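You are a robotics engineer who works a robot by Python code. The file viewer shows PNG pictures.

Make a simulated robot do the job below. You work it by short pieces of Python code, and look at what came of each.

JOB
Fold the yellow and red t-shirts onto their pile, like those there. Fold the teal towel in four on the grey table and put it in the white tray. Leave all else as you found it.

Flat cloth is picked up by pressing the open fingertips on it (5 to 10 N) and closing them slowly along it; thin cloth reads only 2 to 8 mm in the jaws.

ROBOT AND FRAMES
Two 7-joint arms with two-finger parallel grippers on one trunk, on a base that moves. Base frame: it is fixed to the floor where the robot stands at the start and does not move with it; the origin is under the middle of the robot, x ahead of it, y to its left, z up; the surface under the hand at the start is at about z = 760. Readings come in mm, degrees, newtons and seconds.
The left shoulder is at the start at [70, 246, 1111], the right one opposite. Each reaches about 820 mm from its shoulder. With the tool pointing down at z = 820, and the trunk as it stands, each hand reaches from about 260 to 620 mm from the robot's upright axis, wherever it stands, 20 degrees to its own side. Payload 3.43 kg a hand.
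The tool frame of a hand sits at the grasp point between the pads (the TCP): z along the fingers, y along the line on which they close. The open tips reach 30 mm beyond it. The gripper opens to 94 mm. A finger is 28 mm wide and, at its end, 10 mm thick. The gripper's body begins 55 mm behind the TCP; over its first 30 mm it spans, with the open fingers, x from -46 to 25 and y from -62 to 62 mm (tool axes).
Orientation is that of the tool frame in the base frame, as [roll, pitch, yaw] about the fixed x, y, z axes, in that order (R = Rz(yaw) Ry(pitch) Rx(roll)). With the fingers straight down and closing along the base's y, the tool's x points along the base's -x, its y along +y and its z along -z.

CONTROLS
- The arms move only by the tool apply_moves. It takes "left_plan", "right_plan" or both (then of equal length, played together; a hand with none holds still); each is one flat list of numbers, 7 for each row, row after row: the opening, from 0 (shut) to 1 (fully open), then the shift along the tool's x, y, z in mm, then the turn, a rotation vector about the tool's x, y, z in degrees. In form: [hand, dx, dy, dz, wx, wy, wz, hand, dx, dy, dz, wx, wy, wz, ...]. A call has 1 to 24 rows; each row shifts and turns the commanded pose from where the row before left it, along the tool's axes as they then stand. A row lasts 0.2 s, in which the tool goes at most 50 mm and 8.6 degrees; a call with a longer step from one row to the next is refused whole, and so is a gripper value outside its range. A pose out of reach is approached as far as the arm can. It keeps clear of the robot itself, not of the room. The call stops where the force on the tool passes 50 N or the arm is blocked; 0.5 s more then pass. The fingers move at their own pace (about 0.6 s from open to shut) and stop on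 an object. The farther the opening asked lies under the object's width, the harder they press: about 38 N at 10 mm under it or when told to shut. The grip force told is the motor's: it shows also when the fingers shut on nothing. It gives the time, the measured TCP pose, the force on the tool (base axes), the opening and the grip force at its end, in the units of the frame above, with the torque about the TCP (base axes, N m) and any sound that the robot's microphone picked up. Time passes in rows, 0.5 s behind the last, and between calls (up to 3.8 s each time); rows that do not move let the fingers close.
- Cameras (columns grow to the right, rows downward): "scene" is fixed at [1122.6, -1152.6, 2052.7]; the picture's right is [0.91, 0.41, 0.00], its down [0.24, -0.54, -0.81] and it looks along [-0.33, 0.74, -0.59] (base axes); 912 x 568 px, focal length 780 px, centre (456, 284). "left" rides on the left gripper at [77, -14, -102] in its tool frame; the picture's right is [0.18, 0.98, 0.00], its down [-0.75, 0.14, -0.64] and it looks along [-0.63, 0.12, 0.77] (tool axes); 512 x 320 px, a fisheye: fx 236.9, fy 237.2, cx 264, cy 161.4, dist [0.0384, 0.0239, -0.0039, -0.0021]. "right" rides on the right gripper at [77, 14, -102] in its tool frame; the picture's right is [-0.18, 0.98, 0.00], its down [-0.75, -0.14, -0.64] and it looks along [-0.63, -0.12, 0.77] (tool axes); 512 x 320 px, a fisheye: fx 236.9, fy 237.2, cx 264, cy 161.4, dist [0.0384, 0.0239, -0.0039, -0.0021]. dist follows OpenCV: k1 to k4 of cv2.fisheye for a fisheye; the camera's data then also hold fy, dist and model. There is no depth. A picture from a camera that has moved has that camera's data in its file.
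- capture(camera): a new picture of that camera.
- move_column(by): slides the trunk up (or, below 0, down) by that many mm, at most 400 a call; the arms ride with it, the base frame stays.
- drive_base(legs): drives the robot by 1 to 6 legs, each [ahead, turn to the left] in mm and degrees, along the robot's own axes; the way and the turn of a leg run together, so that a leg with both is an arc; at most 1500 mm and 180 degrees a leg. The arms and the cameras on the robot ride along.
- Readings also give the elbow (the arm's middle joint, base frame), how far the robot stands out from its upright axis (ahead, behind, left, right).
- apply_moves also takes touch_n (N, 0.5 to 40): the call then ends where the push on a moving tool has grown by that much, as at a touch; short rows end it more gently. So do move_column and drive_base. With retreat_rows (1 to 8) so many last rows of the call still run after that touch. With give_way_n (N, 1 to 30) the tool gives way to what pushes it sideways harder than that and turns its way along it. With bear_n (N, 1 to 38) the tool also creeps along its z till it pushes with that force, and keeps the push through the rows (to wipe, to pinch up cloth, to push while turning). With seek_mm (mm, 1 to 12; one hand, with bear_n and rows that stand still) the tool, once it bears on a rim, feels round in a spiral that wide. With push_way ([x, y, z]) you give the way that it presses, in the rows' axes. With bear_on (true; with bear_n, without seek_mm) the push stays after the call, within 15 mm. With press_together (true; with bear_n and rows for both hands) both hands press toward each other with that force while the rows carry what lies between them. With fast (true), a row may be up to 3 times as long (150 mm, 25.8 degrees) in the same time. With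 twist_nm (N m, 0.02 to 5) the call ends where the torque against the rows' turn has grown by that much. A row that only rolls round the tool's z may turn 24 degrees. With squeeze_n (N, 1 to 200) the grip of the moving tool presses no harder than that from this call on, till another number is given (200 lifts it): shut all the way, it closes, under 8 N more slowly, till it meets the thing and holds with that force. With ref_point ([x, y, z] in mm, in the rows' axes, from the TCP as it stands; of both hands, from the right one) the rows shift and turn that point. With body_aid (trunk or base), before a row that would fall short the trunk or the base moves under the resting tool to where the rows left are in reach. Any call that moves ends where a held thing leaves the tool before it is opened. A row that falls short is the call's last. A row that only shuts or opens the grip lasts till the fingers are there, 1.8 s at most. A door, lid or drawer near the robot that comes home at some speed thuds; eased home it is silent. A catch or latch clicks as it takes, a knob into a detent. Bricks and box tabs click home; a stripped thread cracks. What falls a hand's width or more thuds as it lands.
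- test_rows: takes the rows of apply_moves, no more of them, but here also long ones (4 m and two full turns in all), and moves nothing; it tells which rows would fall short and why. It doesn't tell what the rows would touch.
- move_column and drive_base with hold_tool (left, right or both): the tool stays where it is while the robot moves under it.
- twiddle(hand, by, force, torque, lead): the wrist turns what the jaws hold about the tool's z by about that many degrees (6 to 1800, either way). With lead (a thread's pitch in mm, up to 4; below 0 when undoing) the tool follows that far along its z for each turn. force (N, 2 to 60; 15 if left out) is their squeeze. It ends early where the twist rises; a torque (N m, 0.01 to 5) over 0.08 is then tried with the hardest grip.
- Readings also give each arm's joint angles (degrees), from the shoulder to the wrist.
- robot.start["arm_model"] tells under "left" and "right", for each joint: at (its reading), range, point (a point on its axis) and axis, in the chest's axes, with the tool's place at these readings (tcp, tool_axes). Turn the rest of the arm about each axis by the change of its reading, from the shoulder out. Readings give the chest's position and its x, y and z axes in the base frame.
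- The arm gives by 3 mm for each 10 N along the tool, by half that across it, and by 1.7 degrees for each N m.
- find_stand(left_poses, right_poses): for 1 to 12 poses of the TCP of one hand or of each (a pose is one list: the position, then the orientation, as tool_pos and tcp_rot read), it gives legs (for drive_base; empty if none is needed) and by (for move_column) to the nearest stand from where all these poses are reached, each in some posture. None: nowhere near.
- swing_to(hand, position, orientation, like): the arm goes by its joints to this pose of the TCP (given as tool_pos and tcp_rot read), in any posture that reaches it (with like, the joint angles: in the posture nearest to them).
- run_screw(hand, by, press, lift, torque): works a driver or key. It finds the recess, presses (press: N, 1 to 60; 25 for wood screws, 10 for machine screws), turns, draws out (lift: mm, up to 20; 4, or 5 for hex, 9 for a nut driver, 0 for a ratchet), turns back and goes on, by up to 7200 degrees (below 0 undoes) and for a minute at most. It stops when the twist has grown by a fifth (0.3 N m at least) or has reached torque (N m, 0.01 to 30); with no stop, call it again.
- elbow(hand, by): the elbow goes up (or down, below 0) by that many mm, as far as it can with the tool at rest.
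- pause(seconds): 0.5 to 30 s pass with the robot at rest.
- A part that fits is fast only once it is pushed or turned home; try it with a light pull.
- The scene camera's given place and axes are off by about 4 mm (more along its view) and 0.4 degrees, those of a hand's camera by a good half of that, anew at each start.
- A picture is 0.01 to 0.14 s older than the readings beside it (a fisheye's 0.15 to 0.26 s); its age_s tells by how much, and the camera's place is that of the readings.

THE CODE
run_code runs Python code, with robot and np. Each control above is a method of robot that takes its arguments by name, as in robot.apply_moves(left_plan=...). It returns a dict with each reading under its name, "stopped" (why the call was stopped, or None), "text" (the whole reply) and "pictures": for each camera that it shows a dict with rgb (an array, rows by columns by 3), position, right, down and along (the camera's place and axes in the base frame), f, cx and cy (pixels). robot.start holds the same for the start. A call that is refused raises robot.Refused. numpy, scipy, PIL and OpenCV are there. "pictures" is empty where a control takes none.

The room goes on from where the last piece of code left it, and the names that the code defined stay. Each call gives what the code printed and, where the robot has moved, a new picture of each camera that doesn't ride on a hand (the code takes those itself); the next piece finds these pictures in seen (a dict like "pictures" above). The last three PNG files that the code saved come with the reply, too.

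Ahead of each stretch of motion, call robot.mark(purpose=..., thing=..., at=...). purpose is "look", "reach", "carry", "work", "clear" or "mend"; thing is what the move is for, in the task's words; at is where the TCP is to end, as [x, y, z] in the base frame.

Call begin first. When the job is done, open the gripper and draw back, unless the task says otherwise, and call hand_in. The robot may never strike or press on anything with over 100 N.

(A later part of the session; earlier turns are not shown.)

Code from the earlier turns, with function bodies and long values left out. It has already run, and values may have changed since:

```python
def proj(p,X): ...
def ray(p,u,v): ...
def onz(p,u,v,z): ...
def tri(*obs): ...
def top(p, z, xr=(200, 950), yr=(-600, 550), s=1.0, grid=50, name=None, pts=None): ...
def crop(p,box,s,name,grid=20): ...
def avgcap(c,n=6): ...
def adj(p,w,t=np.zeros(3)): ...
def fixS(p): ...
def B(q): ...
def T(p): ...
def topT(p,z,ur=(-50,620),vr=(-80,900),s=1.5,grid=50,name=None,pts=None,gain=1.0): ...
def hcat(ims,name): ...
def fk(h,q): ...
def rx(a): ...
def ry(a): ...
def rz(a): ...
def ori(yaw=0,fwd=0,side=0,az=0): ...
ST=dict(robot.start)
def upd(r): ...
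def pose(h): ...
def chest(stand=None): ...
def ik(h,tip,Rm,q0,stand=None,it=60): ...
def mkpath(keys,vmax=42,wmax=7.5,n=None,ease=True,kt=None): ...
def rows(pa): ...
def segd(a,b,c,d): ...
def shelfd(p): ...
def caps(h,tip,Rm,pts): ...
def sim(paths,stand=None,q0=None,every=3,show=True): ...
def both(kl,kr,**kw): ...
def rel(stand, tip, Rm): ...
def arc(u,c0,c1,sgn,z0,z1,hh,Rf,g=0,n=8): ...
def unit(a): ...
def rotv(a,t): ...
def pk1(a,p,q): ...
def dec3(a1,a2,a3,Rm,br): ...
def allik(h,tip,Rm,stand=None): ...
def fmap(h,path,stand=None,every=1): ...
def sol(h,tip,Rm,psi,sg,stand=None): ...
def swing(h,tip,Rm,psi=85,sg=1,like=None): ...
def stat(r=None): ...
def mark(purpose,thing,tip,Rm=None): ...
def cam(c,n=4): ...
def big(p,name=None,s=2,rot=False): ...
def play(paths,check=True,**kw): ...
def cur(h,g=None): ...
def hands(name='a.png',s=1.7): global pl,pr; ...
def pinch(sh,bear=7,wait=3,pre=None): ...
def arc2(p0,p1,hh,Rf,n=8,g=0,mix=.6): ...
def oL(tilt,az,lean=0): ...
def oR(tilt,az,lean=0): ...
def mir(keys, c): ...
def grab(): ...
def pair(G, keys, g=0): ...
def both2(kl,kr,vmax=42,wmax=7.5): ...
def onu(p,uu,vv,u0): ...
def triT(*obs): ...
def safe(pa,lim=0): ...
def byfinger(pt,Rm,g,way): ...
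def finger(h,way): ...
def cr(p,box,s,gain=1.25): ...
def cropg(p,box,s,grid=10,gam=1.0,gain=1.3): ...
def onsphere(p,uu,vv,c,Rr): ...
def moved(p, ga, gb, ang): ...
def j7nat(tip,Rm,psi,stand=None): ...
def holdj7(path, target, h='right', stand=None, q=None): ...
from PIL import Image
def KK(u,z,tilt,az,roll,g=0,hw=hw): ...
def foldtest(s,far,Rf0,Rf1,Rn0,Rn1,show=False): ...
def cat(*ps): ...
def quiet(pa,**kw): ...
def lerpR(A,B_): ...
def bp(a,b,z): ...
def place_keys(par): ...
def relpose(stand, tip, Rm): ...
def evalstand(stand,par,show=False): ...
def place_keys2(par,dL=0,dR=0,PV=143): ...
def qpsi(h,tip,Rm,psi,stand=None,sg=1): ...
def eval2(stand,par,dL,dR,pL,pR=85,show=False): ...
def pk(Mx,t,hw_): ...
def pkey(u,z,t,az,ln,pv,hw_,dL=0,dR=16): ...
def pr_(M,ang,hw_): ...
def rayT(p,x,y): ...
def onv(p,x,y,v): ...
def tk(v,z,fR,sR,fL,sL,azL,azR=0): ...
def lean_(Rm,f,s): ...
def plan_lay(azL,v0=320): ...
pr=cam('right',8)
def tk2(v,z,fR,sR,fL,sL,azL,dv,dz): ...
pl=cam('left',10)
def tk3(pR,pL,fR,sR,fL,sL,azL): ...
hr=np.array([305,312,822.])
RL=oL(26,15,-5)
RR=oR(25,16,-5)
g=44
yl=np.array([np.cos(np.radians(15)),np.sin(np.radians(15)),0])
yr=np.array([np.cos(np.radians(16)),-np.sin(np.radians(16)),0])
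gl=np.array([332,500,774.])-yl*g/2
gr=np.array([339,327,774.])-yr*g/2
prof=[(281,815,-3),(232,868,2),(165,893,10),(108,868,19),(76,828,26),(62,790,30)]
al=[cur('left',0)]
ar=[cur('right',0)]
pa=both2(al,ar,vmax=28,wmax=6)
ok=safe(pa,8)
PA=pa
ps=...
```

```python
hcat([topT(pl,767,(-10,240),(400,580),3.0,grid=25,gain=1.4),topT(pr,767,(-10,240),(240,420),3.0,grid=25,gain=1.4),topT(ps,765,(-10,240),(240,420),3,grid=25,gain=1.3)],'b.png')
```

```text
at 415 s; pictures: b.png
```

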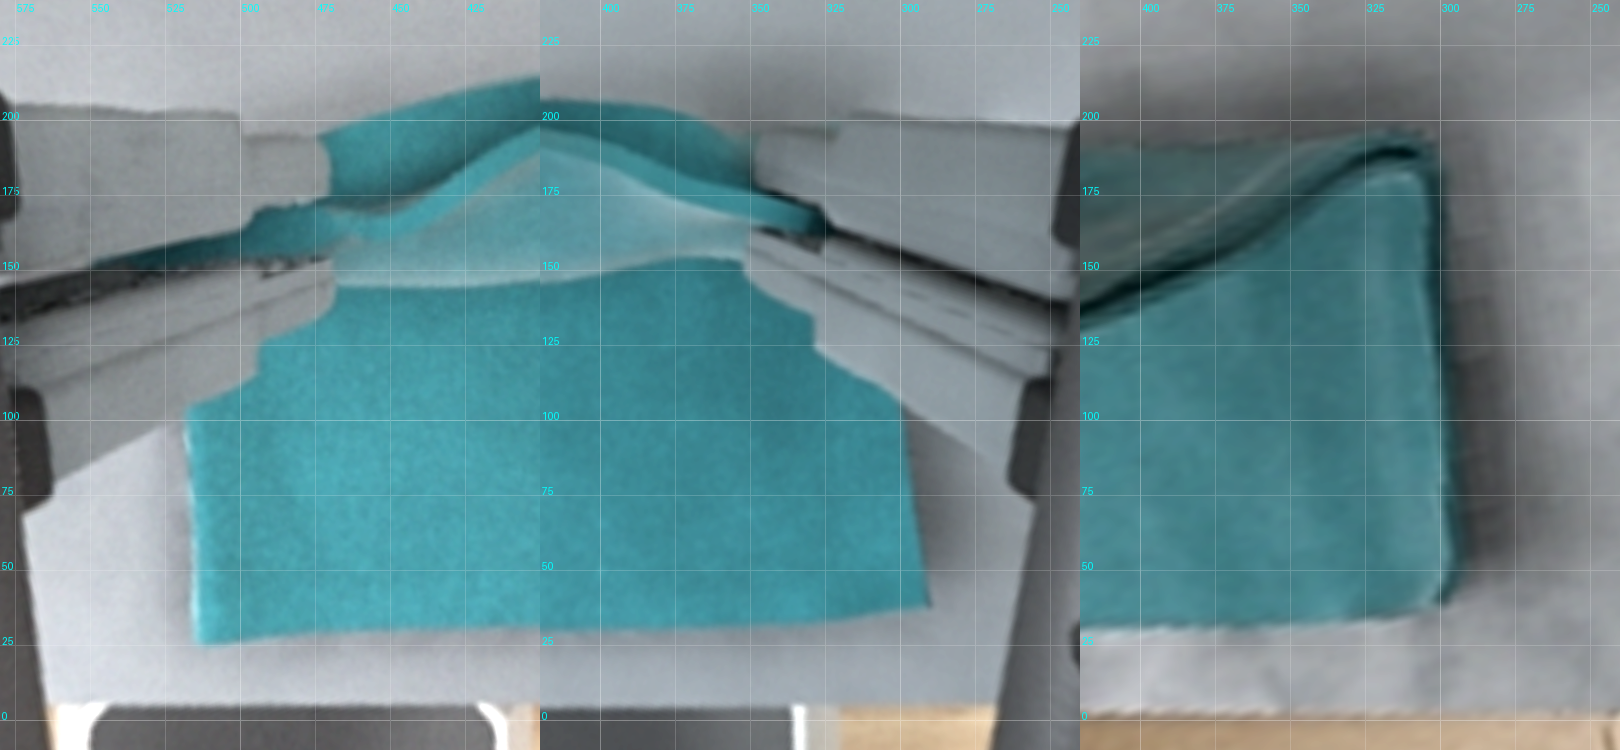

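```python
prof=[(122,891,17),(88,858,24),(70,820,29),(63,790,31)]
al=[cur('left',0)]; ar=[cur('right',0)]
for i,(u,z,ln) in enumerate(prof):
    t=(300-u)/238
    al.append((np.array([u-4.5,487-7.5*t,z]),oL(26,15-20*t,ln),0))
    ar.append((np.array([u+4.5,339.5-9.5*t,z]),oR(25,16-16*t,ln),0))
pa=both2(al,ar,vmax=22,wmax=6); ok=safe(pa,8); print(len(pa['left']),ok)
if ok:
    mark('work','teal towel: second fold',al[-1][0],al[-1][1])
    r=play(pa)
    hands(); ps=cam('scene',4); cr(ps,(370,320,530,430),7).save('s.png')
    hcat([topT(pl,772,(-10,240),(380,580),3.0,grid=25,gain=1.4),topT(pr,772,(-10,240),(240,440),3.0,grid=25,gain=1.4),topT(ps,770,(-10,240),(240,420),3,grid=25,gain=1.3)],'b.png')
```

```text
{'err': 0, 'shelf': 162, 'arms': 76, 'table': 57}
10 True
l tip [ 56.9 479.5 790.3] z [ 0.42 -0.47 -0.77] x [-0.3  -0.88  0.37] F [ 1.4 -0.2  0.9] w 9.0 g 31.9 q [ 88  36  63 128  16  56   1] el [ -29.  894. 1088.]
r tip [ 66.4 329.5 790. ] z [ 0.47  0.42 -0.78] x [-0.22  0.91  0.36] F [-1.2 -0.6  1.3] w 5.7 g 24.2 q [ 84  80  64 137  32  40 -30] el [-204.  -25. 1088.]
chest [-350.  501. 1109.] -0.1 t 417.7
at 418 s; pictures: scene, a.png, s.png, b.png
```

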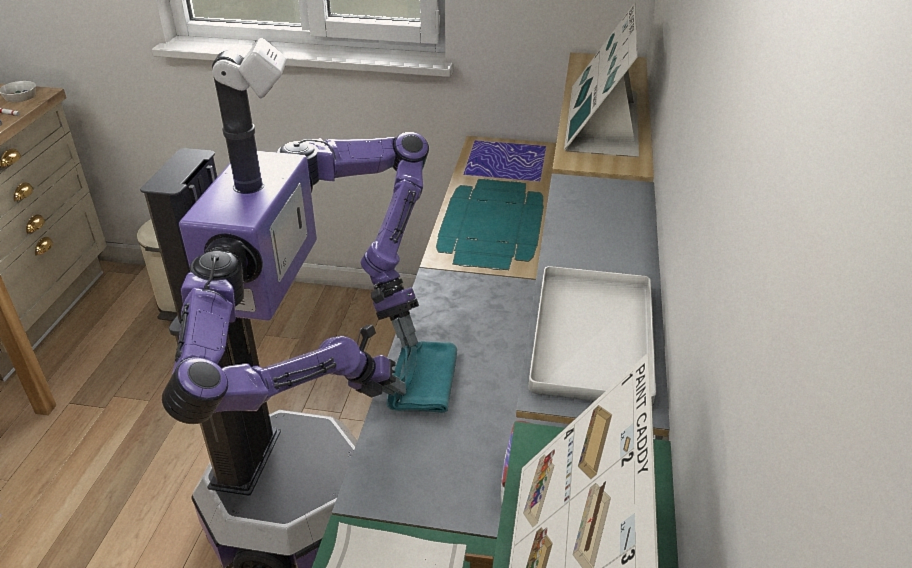

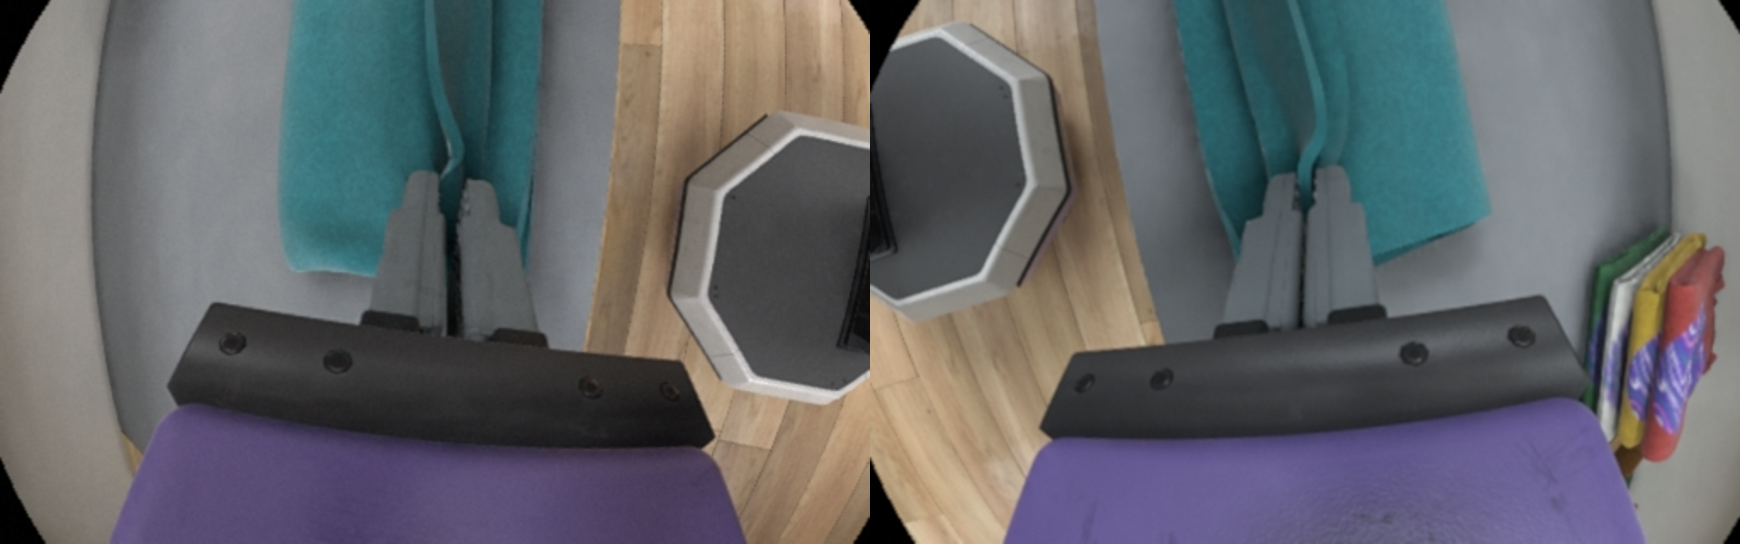

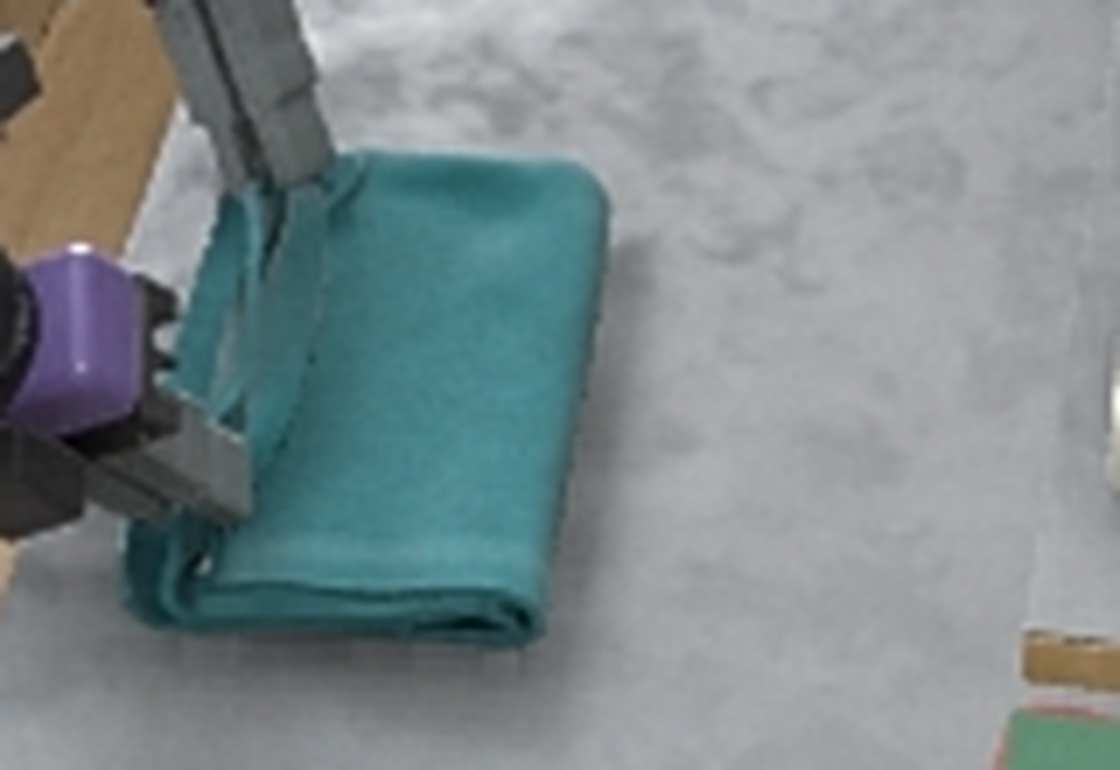

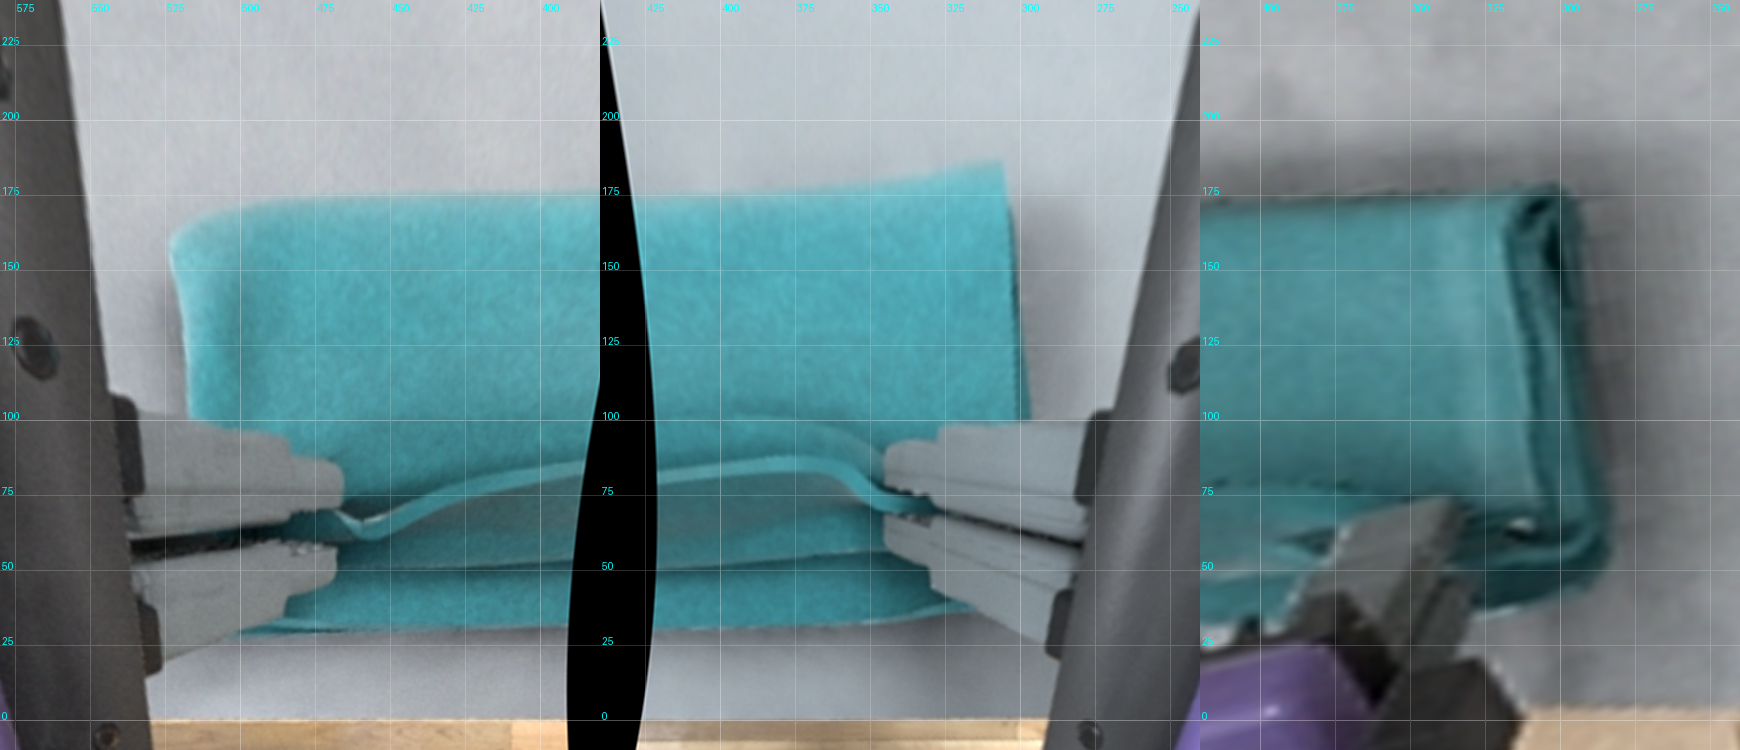

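```python
tl,Rl=pose('left'); tr,Rr=pose('right')
PL=[(tl,Rl,0),(tl+[-2,0,2],Rl,18),(tl+[-6,-2,4],oL(26,-5,26),24)]; PR=[(tr,Rr,0),(tr+[-2,0,2],Rr,18),(tr+[-6,2,4],oR(25,0,26),24)]
RL=oL(24,2,-8); RR=oR(24,2,-8)
s1=both2([PL[-1],(tl+[-24,-8,2],oL(26,-4,14),24),(tl+[-46,-10,7],oL(26,-3,4),24)],[PR[-1],(tr+[-24,8,2],oR(25,0,14),24),(tr+[-46,10,7],oR(25,0,4),24)],vmax=14,wmax=6)
hl=np.array([150,472,840.]); hr=np.array([152,343,840.])
s2=both2([s1['left'][-1],(tl+[-40,-8,45],oL(26,-2,2),34),(np.array([80,474,855.]),oL(25,0,-4),46),(hl,RL,52)],[s1['right'][-1],(tr+[-40,8,45],oR(25,0,2),34),(np.array([85,342,855.]),oR(25,0,-4),46),(hr,RR,52)],vmax=38,wmax=7)
pa={'left':PL+list(s1['left'])[1:]+list(s2['left'])[1:],'right':PR+list(s1['right'])[1:]+list(s2['right'])[1:]}
n1=len(PL)+len(s1['left'])-1
ok=safe(pa,8); print(len(pa['left']),n1,ok)
if ok:
    mark('clear','teal towel: let the second fold go',pa['left'][n1][0],pa['left'][n1][1])
    r=play({h:pa[h][:n1+2] for h in pa})
    if r is not None:
        mark('reach','teal towel: folded edge',hl,RL)
        r=play({h:pa[h][n1+1:] for h in pa})
    hands(); ps=cam('scene',4); cr(ps,(370,320,530,430),7).save('s.png')
    hcat([topT(pl,775,(-10,240),(380,580),3.0,grid=25,gain=1.4),topT(pr,775,(-10,240),(240,440),3.0,grid=25,gain=1.4),topT(ps,770,(-10,240),(240,420),3,grid=25,gain=1.3)],'b.png')
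```

```text
{'err': 0, 'shelf': 103, 'arms': 54, 'table': 57}
15 8 True
l tip [ 16.6 472.  834.2] z [ 0.01 -0.44 -0.9 ] x [-0.05 -0.9   0.44] F [ 0.6  0.5 -0.9] w 33.9 g 0.1 q [ 95  35  72 123  70  57 -20] el [ -26.  890. 1122.]
r tip [ 26.5 336.9 834.9] z [ 0.04  0.42 -0.91] x [-0.01  0.91  0.42] F [-1.3 -1.  -0.2] w 34.2 g 0.0 q [ 95  75  70 133  76  66 -55] el [-177.  -18. 1108.]
chest [-349.  501. 1109.] -0.1 t 420.4
l tip [150.1 472.  839.5] z [-0.12 -0.41 -0.9 ] x [ 0.09 -0.91  0.41] F [ 0.2  0.6 -0.1] w 51.6 g 0.1 q [ 92  24  76  87  93  70 -51] el [  -3.  839. 1110.]
r tip [152.4 343.  840. ] z [-0.11  0.41 -0.91] x [0.09 0.91 0.4 ] F [-1.  -0.4  0.1] w 51.9 g 0.0 q [ 93  51  75  96  92  78 -72] el [ -77.   45. 1112.]
chest [-350.  501. 1108.] -0.1 t 422.0
at 422 s; pictures: scene, a.png, s.png, b.png
```

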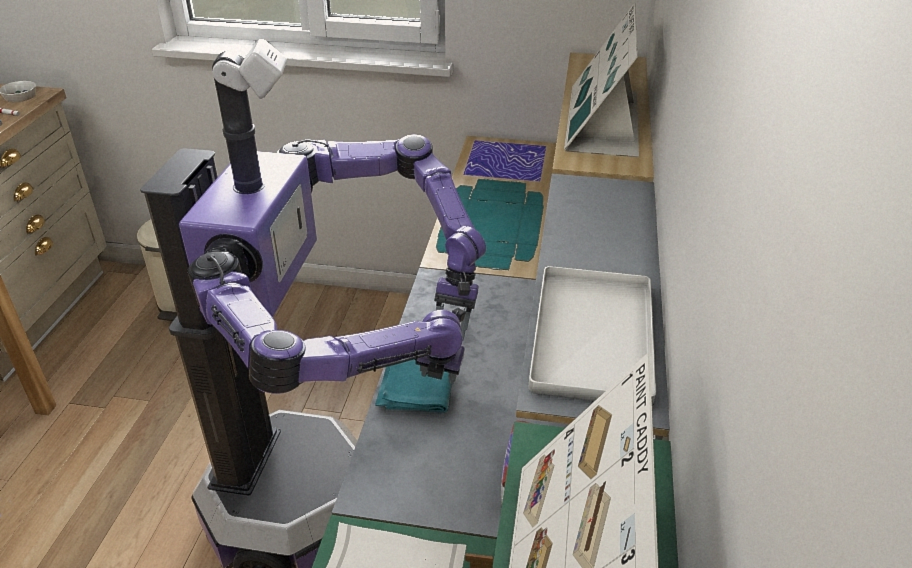

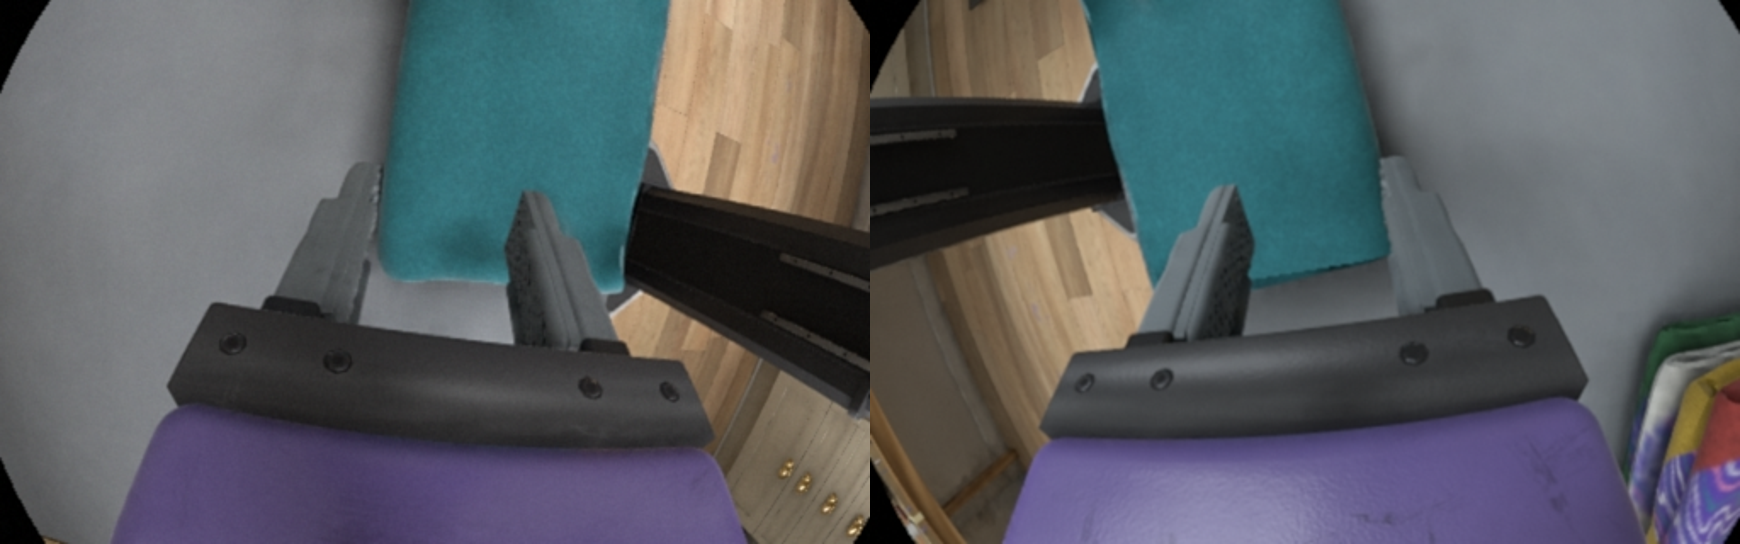

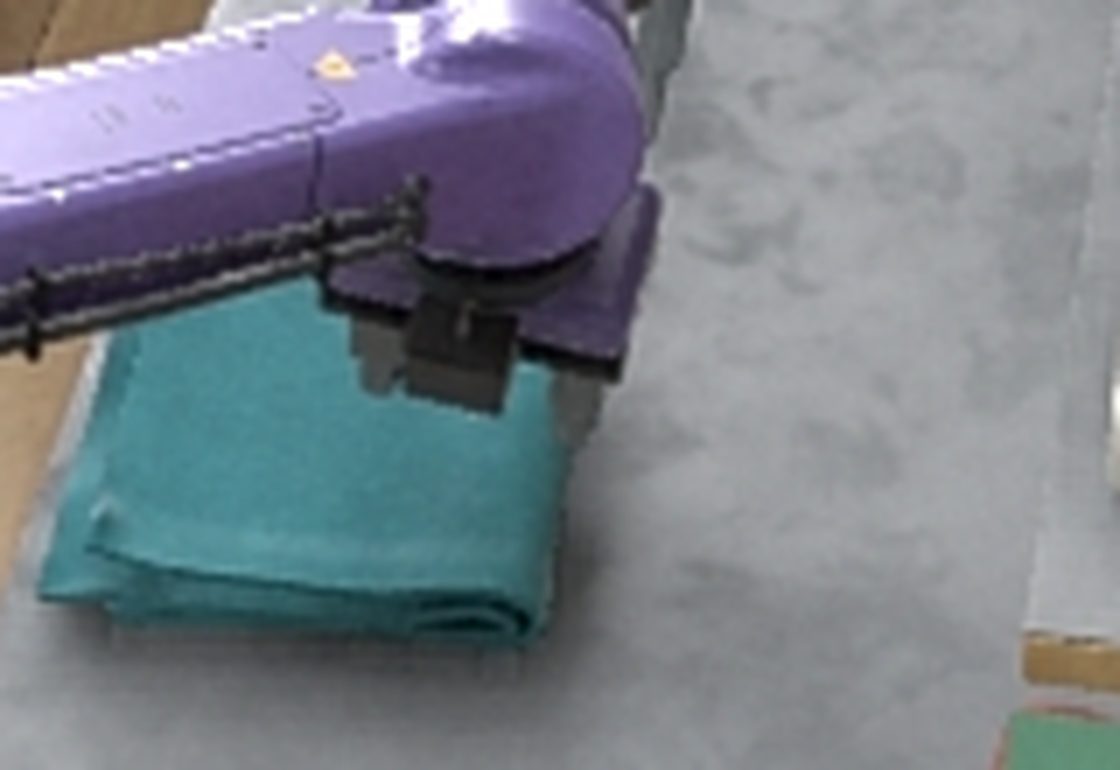

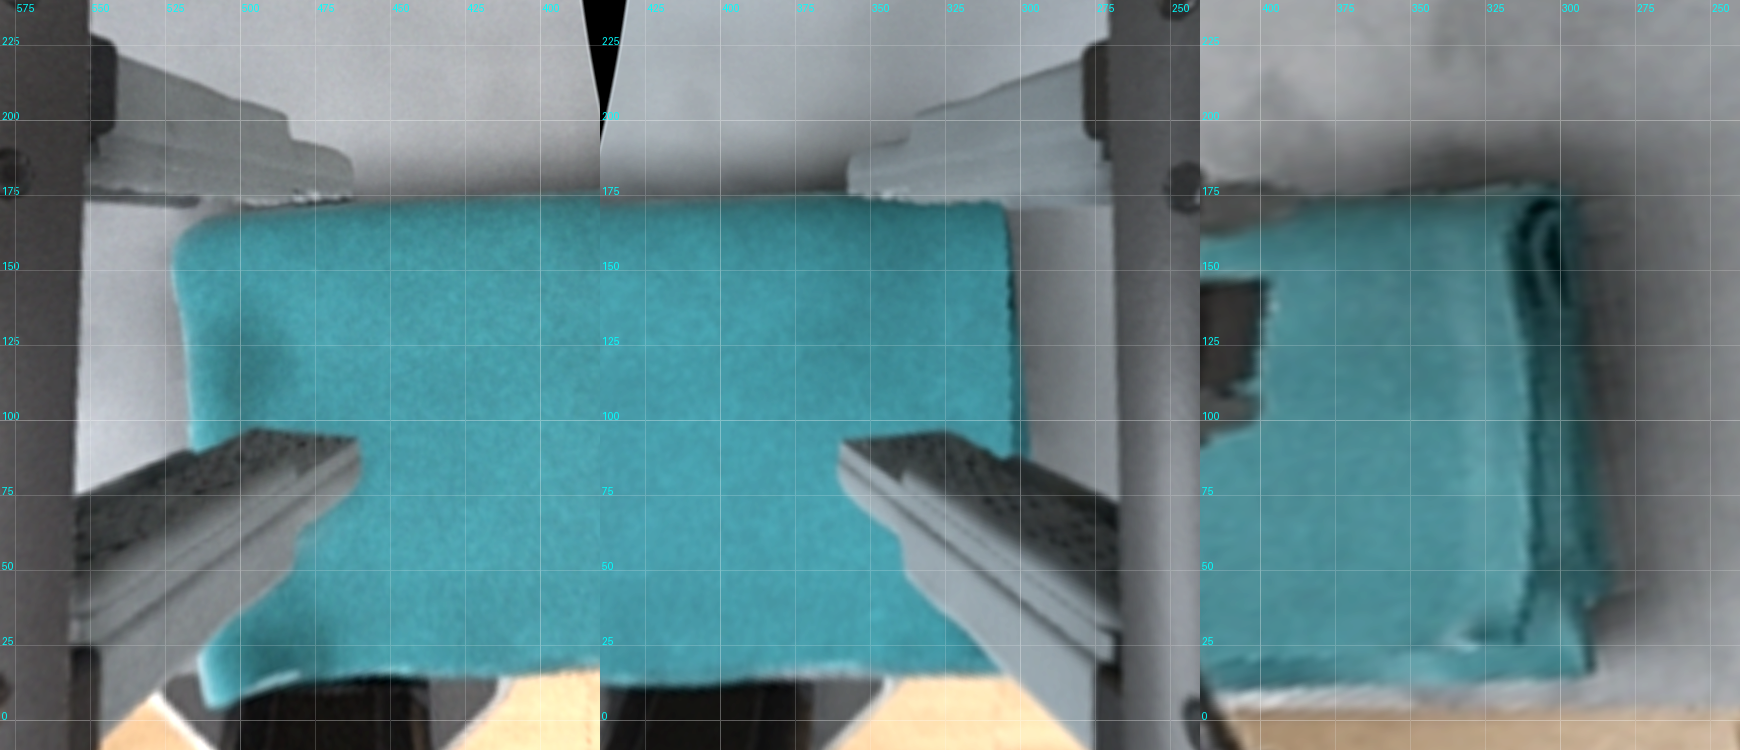

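```python
RL=oL(22,1,-5); RR=oR(22,1,-5); g=72
gl=np.array([178-g/2,462,774.5]); gr=np.array([181-g/2,352,774.5])
pa=both2([cur('left',52),(gl+[2,8,32],RL,g),(gl,RL,g)],[cur('right',52),(gr+[2,-8,32],RR,g),(gr,RR,g)],vmax=20)
ok=safe(pa,8); print(len(pa['left']),ok)
if ok:
    mark('reach','teal towel: folded edge',gr,RR)
    r=play(pa,touch_n=4); print(r['stopped'] if r else None)
    hands()
```

```text
{'err': 0, 'shelf': 103, 'arms': 23, 'table': 62}
4 True
l tip [142.3 462.8 775.4] z [-0.07 -0.38 -0.92] x [ 0.05 -0.93  0.37] F [0.2 1.4 1.3] w 72.6 g 0.7 q [ 87  21  73  86  88  63 -47] el [1.000e+00 8.220e+02 1.085e+03]
r tip [145.3 351.3 774.9] z [-0.08  0.37 -0.92] x [0.05 0.93 0.37] F [-0.3 -1.9  1.4] w 71.7 g 0.1 q [ 88  49  72  96  88  69 -68] el [ -70.   54. 1090.]
chest [-350.  501. 1108.] -0.1 t 425.2
None
at 425 s; pictures: scene, a.png
```

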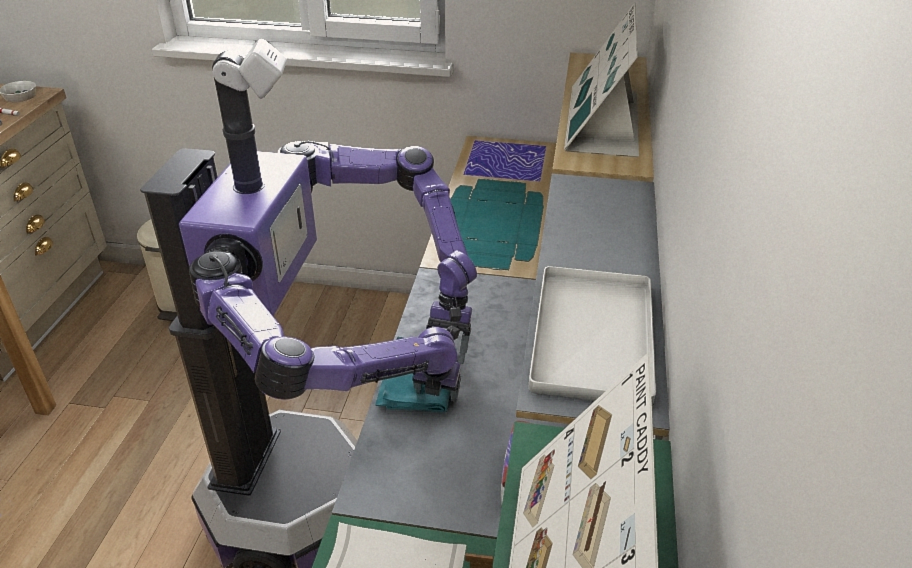

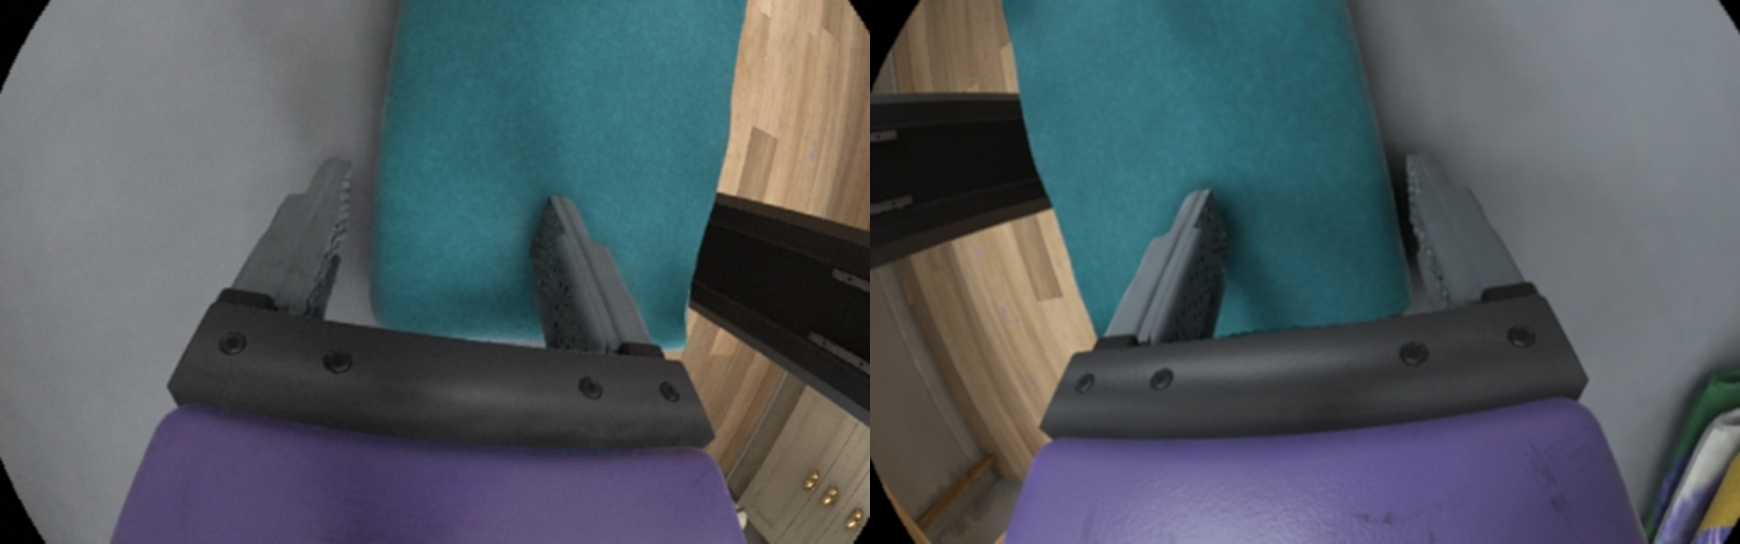

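```python
print(pose('left'),pose('right'),chest())
```

```text
(array([142.26560458, 462.77878317, 775.40793061]), array([[ 0.050141  , -0.9960116 , -0.07380223],
       [-0.92582708, -0.0186368 , -0.3774876 ],
       [ 0.37460659,  0.08725571, -0.92306898]])) (array([145.33118284, 351.2528882 , 774.86384378]), array([[ 0.05348461,  0.99551952, -0.07797618],
       [ 0.9275919 , -0.02061714,  0.37302574],
       [ 0.36974676, -0.09228121, -0.92453854]])) (array([-349.56966793,  500.65581717, 1107.8       ]), array([[ 1.00002491,  0.00186289,  0.        ],
       [-0.00186289,  1.00002491,  0.        ],
       [ 0.        ,  0.        ,  1.        ]]))
at 425 s; pictures: none, as the robot has not moved
```

```python
ps=cam('scene'); hands()
Image.fromarray(ps['rgb']).save('s.png')
c=proj(ps,B(np.array([100,410,770.])));print(c)
cr(ps,(int(c[0])-90,int(c[1])-70,int(c[0])+90,int(c[1])+50),6).save('b.png')
```

```text
[422.95485662 373.3779204 ]
at 425 s; pictures: a.png, s.png, b.png
```

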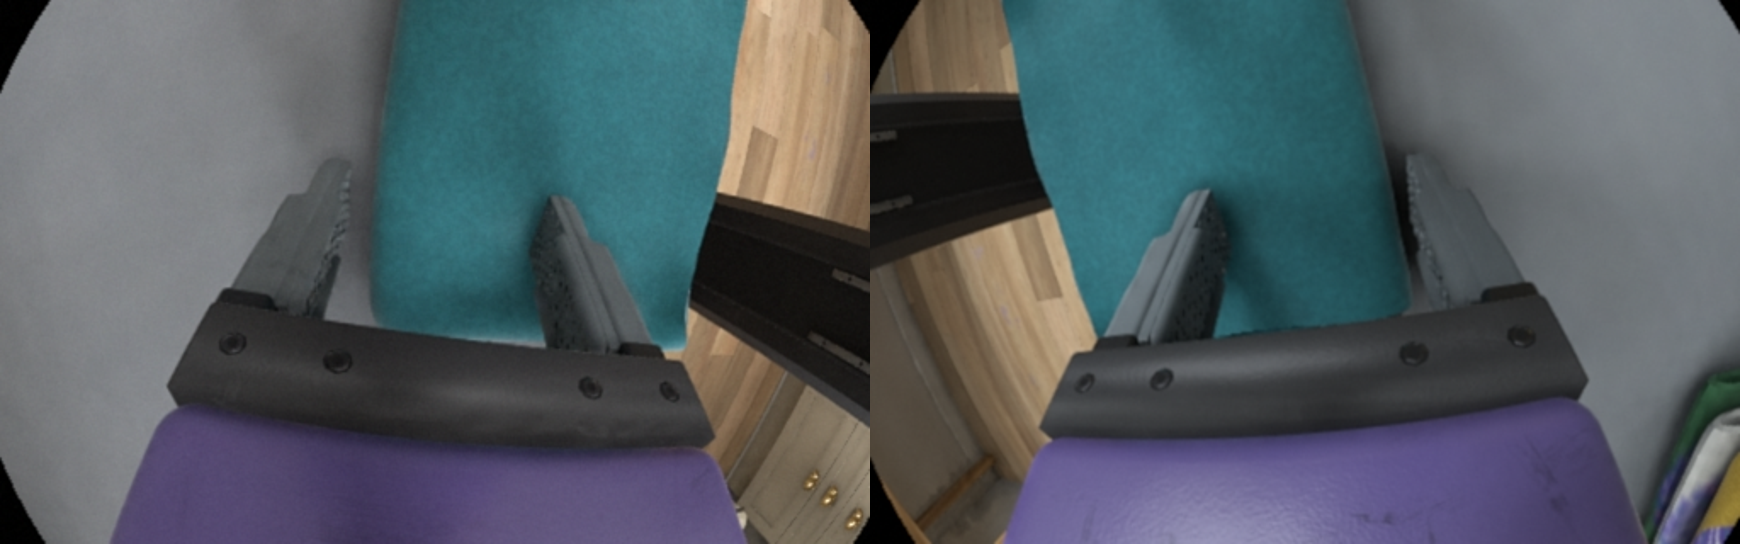

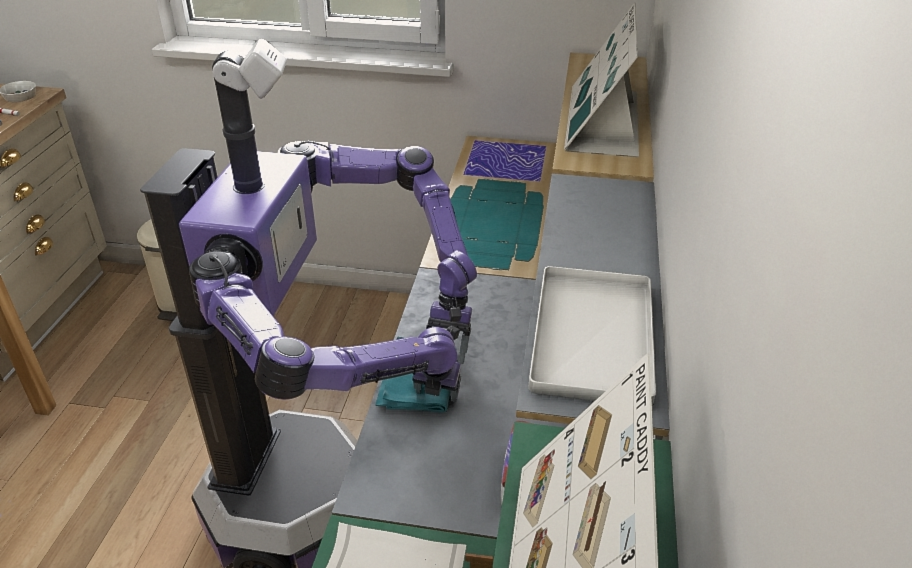

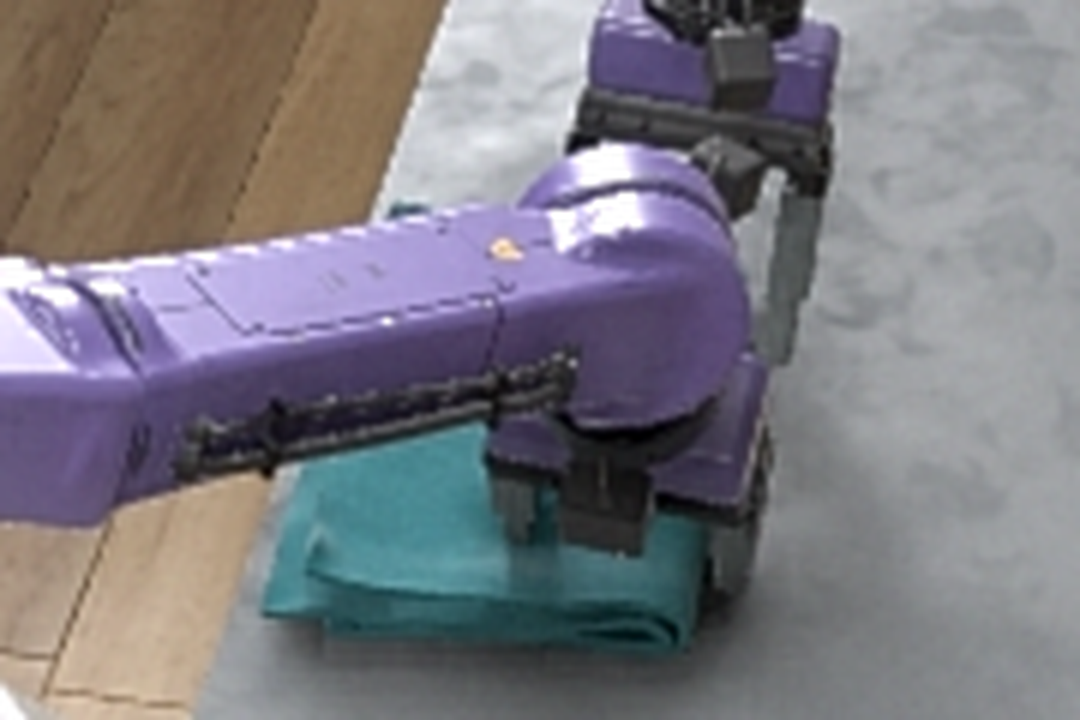

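```python
tl,RL_=pose('left'); tr,RR_=pose('right')
mark('reach','teal towel',tl+[10,0,0],RL_)
pa={}
for h,(t,Rm) in dict(left=(tl,RL_),right=(tr,RR_)).items():
    g=ST[h+'_width']
    pa[h]=[(t+np.array([10*s,0,0]),Rm,g+(52-g)*s) for s in np.linspace(0,1,5)]
r=play(pa)
ps=cam('scene'); hands()
cr(ps,(int(c[0])-90,int(c[1])-70,int(c[0])+90,int(c[1])+50),6).save('b.png')
```

```text
l tip [152.3 462.6 775.3] z [-0.07 -0.38 -0.92] x [ 0.05 -0.93  0.37] F [-0.1  0.1  1.4] w 53.1 g 0.2 q [ 87  20  73  83  88  64 -49] el [   2.  818. 1084.]
r tip [154.9 351.3 774.8] z [-0.08  0.37 -0.92] x [0.05 0.93 0.37] F [-1.9 -0.6  2.2] w 52.2 g 1.0 q [ 88  48  72  94  89  69 -69] el [ -65.   59. 1090.]
chest [-350.  501. 1108.] -0.1 t 426.8
at 427 s; pictures: scene, a.png, b.png
```

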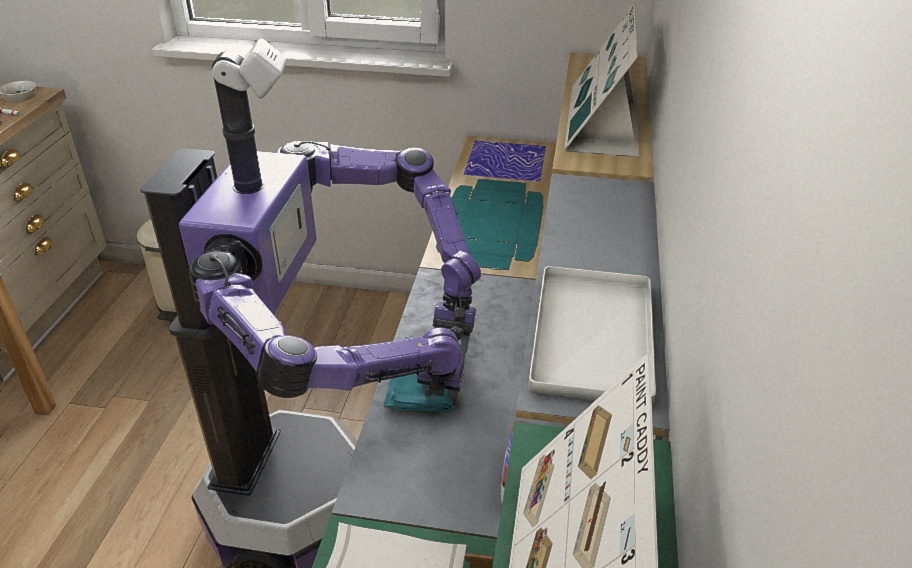

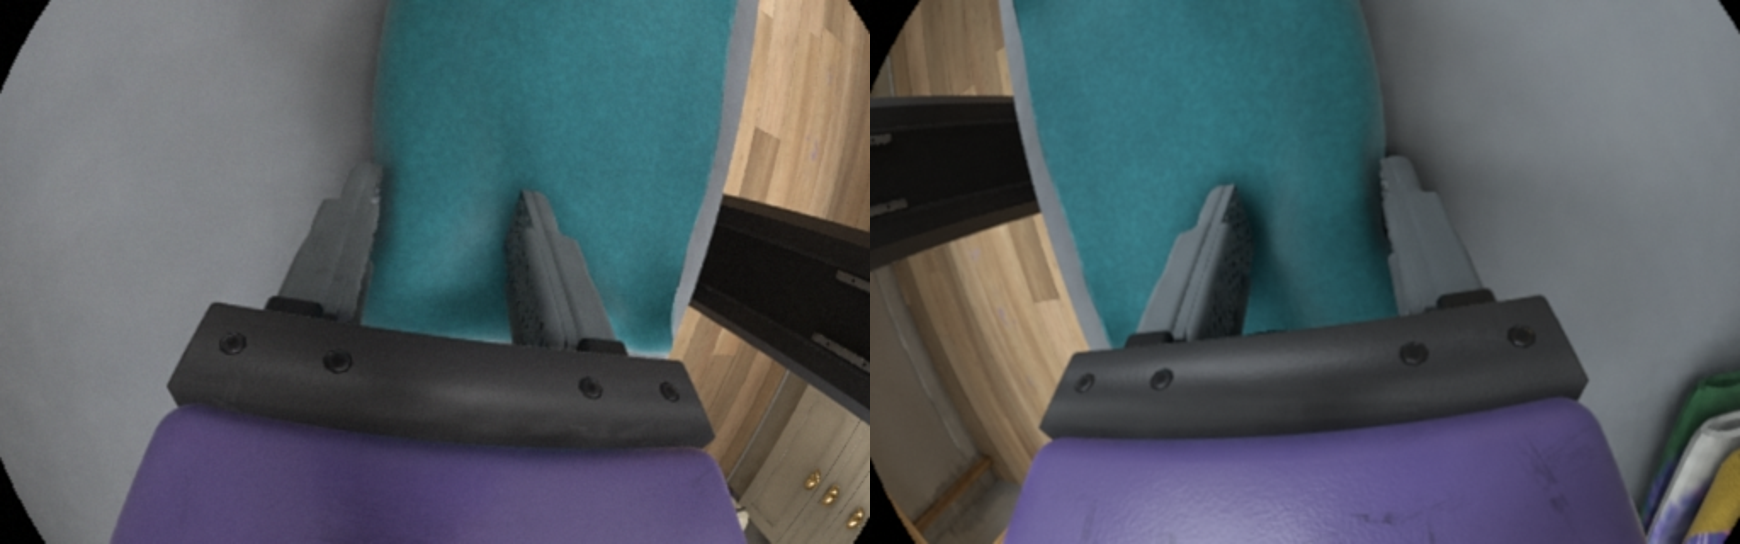

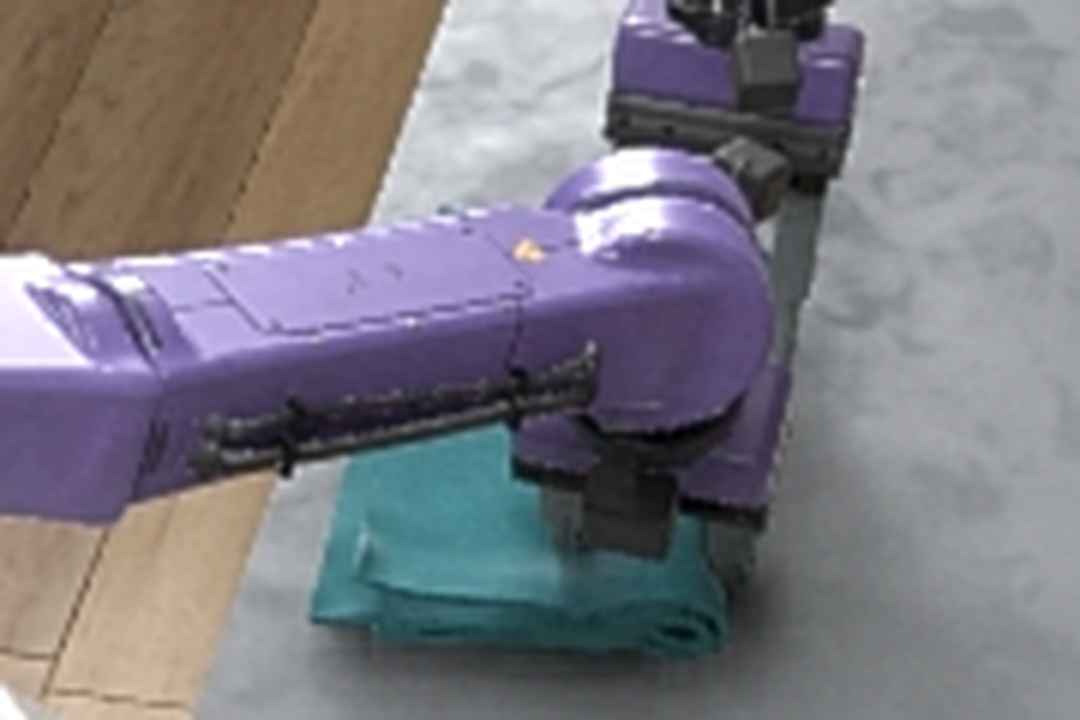

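```python
tl,RL_=pose('left')
mark('reach','teal towel',tl+[-18,0,-5],RL_)
r=pinch({'left':[-19,0,0],'right':[-19,0,0]},bear=8,wait=4)
ps=cam('scene'); hands()
cr(ps,(int(c[0])-90,int(c[1])-70,int(c[0])+90,int(c[1])+50),6).save('b.png')
```

```text
l tip [133.1 458.9 775.5] z [-0.06 -0.38 -0.92] x [ 0.04 -0.93  0.37] F [ 3.  -2.3 11.6] w 15.3 g 34.1 q [ 87  21  72  88  86  62 -44] el [   0.  823. 1086.]
r tip [136.9 353.6 774.2] z [-0.07  0.38 -0.92] x [0.05 0.93 0.38] F [ 2.8 -0.3  8.3] w 14.4 g 36.8 q [ 88  50  72  98  88  68 -66] el [ -73.   51. 1090.]
chest [-351.  501. 1108.] -0.1 t 430.1
at 430 s; pictures: scene, a.png, b.png
```

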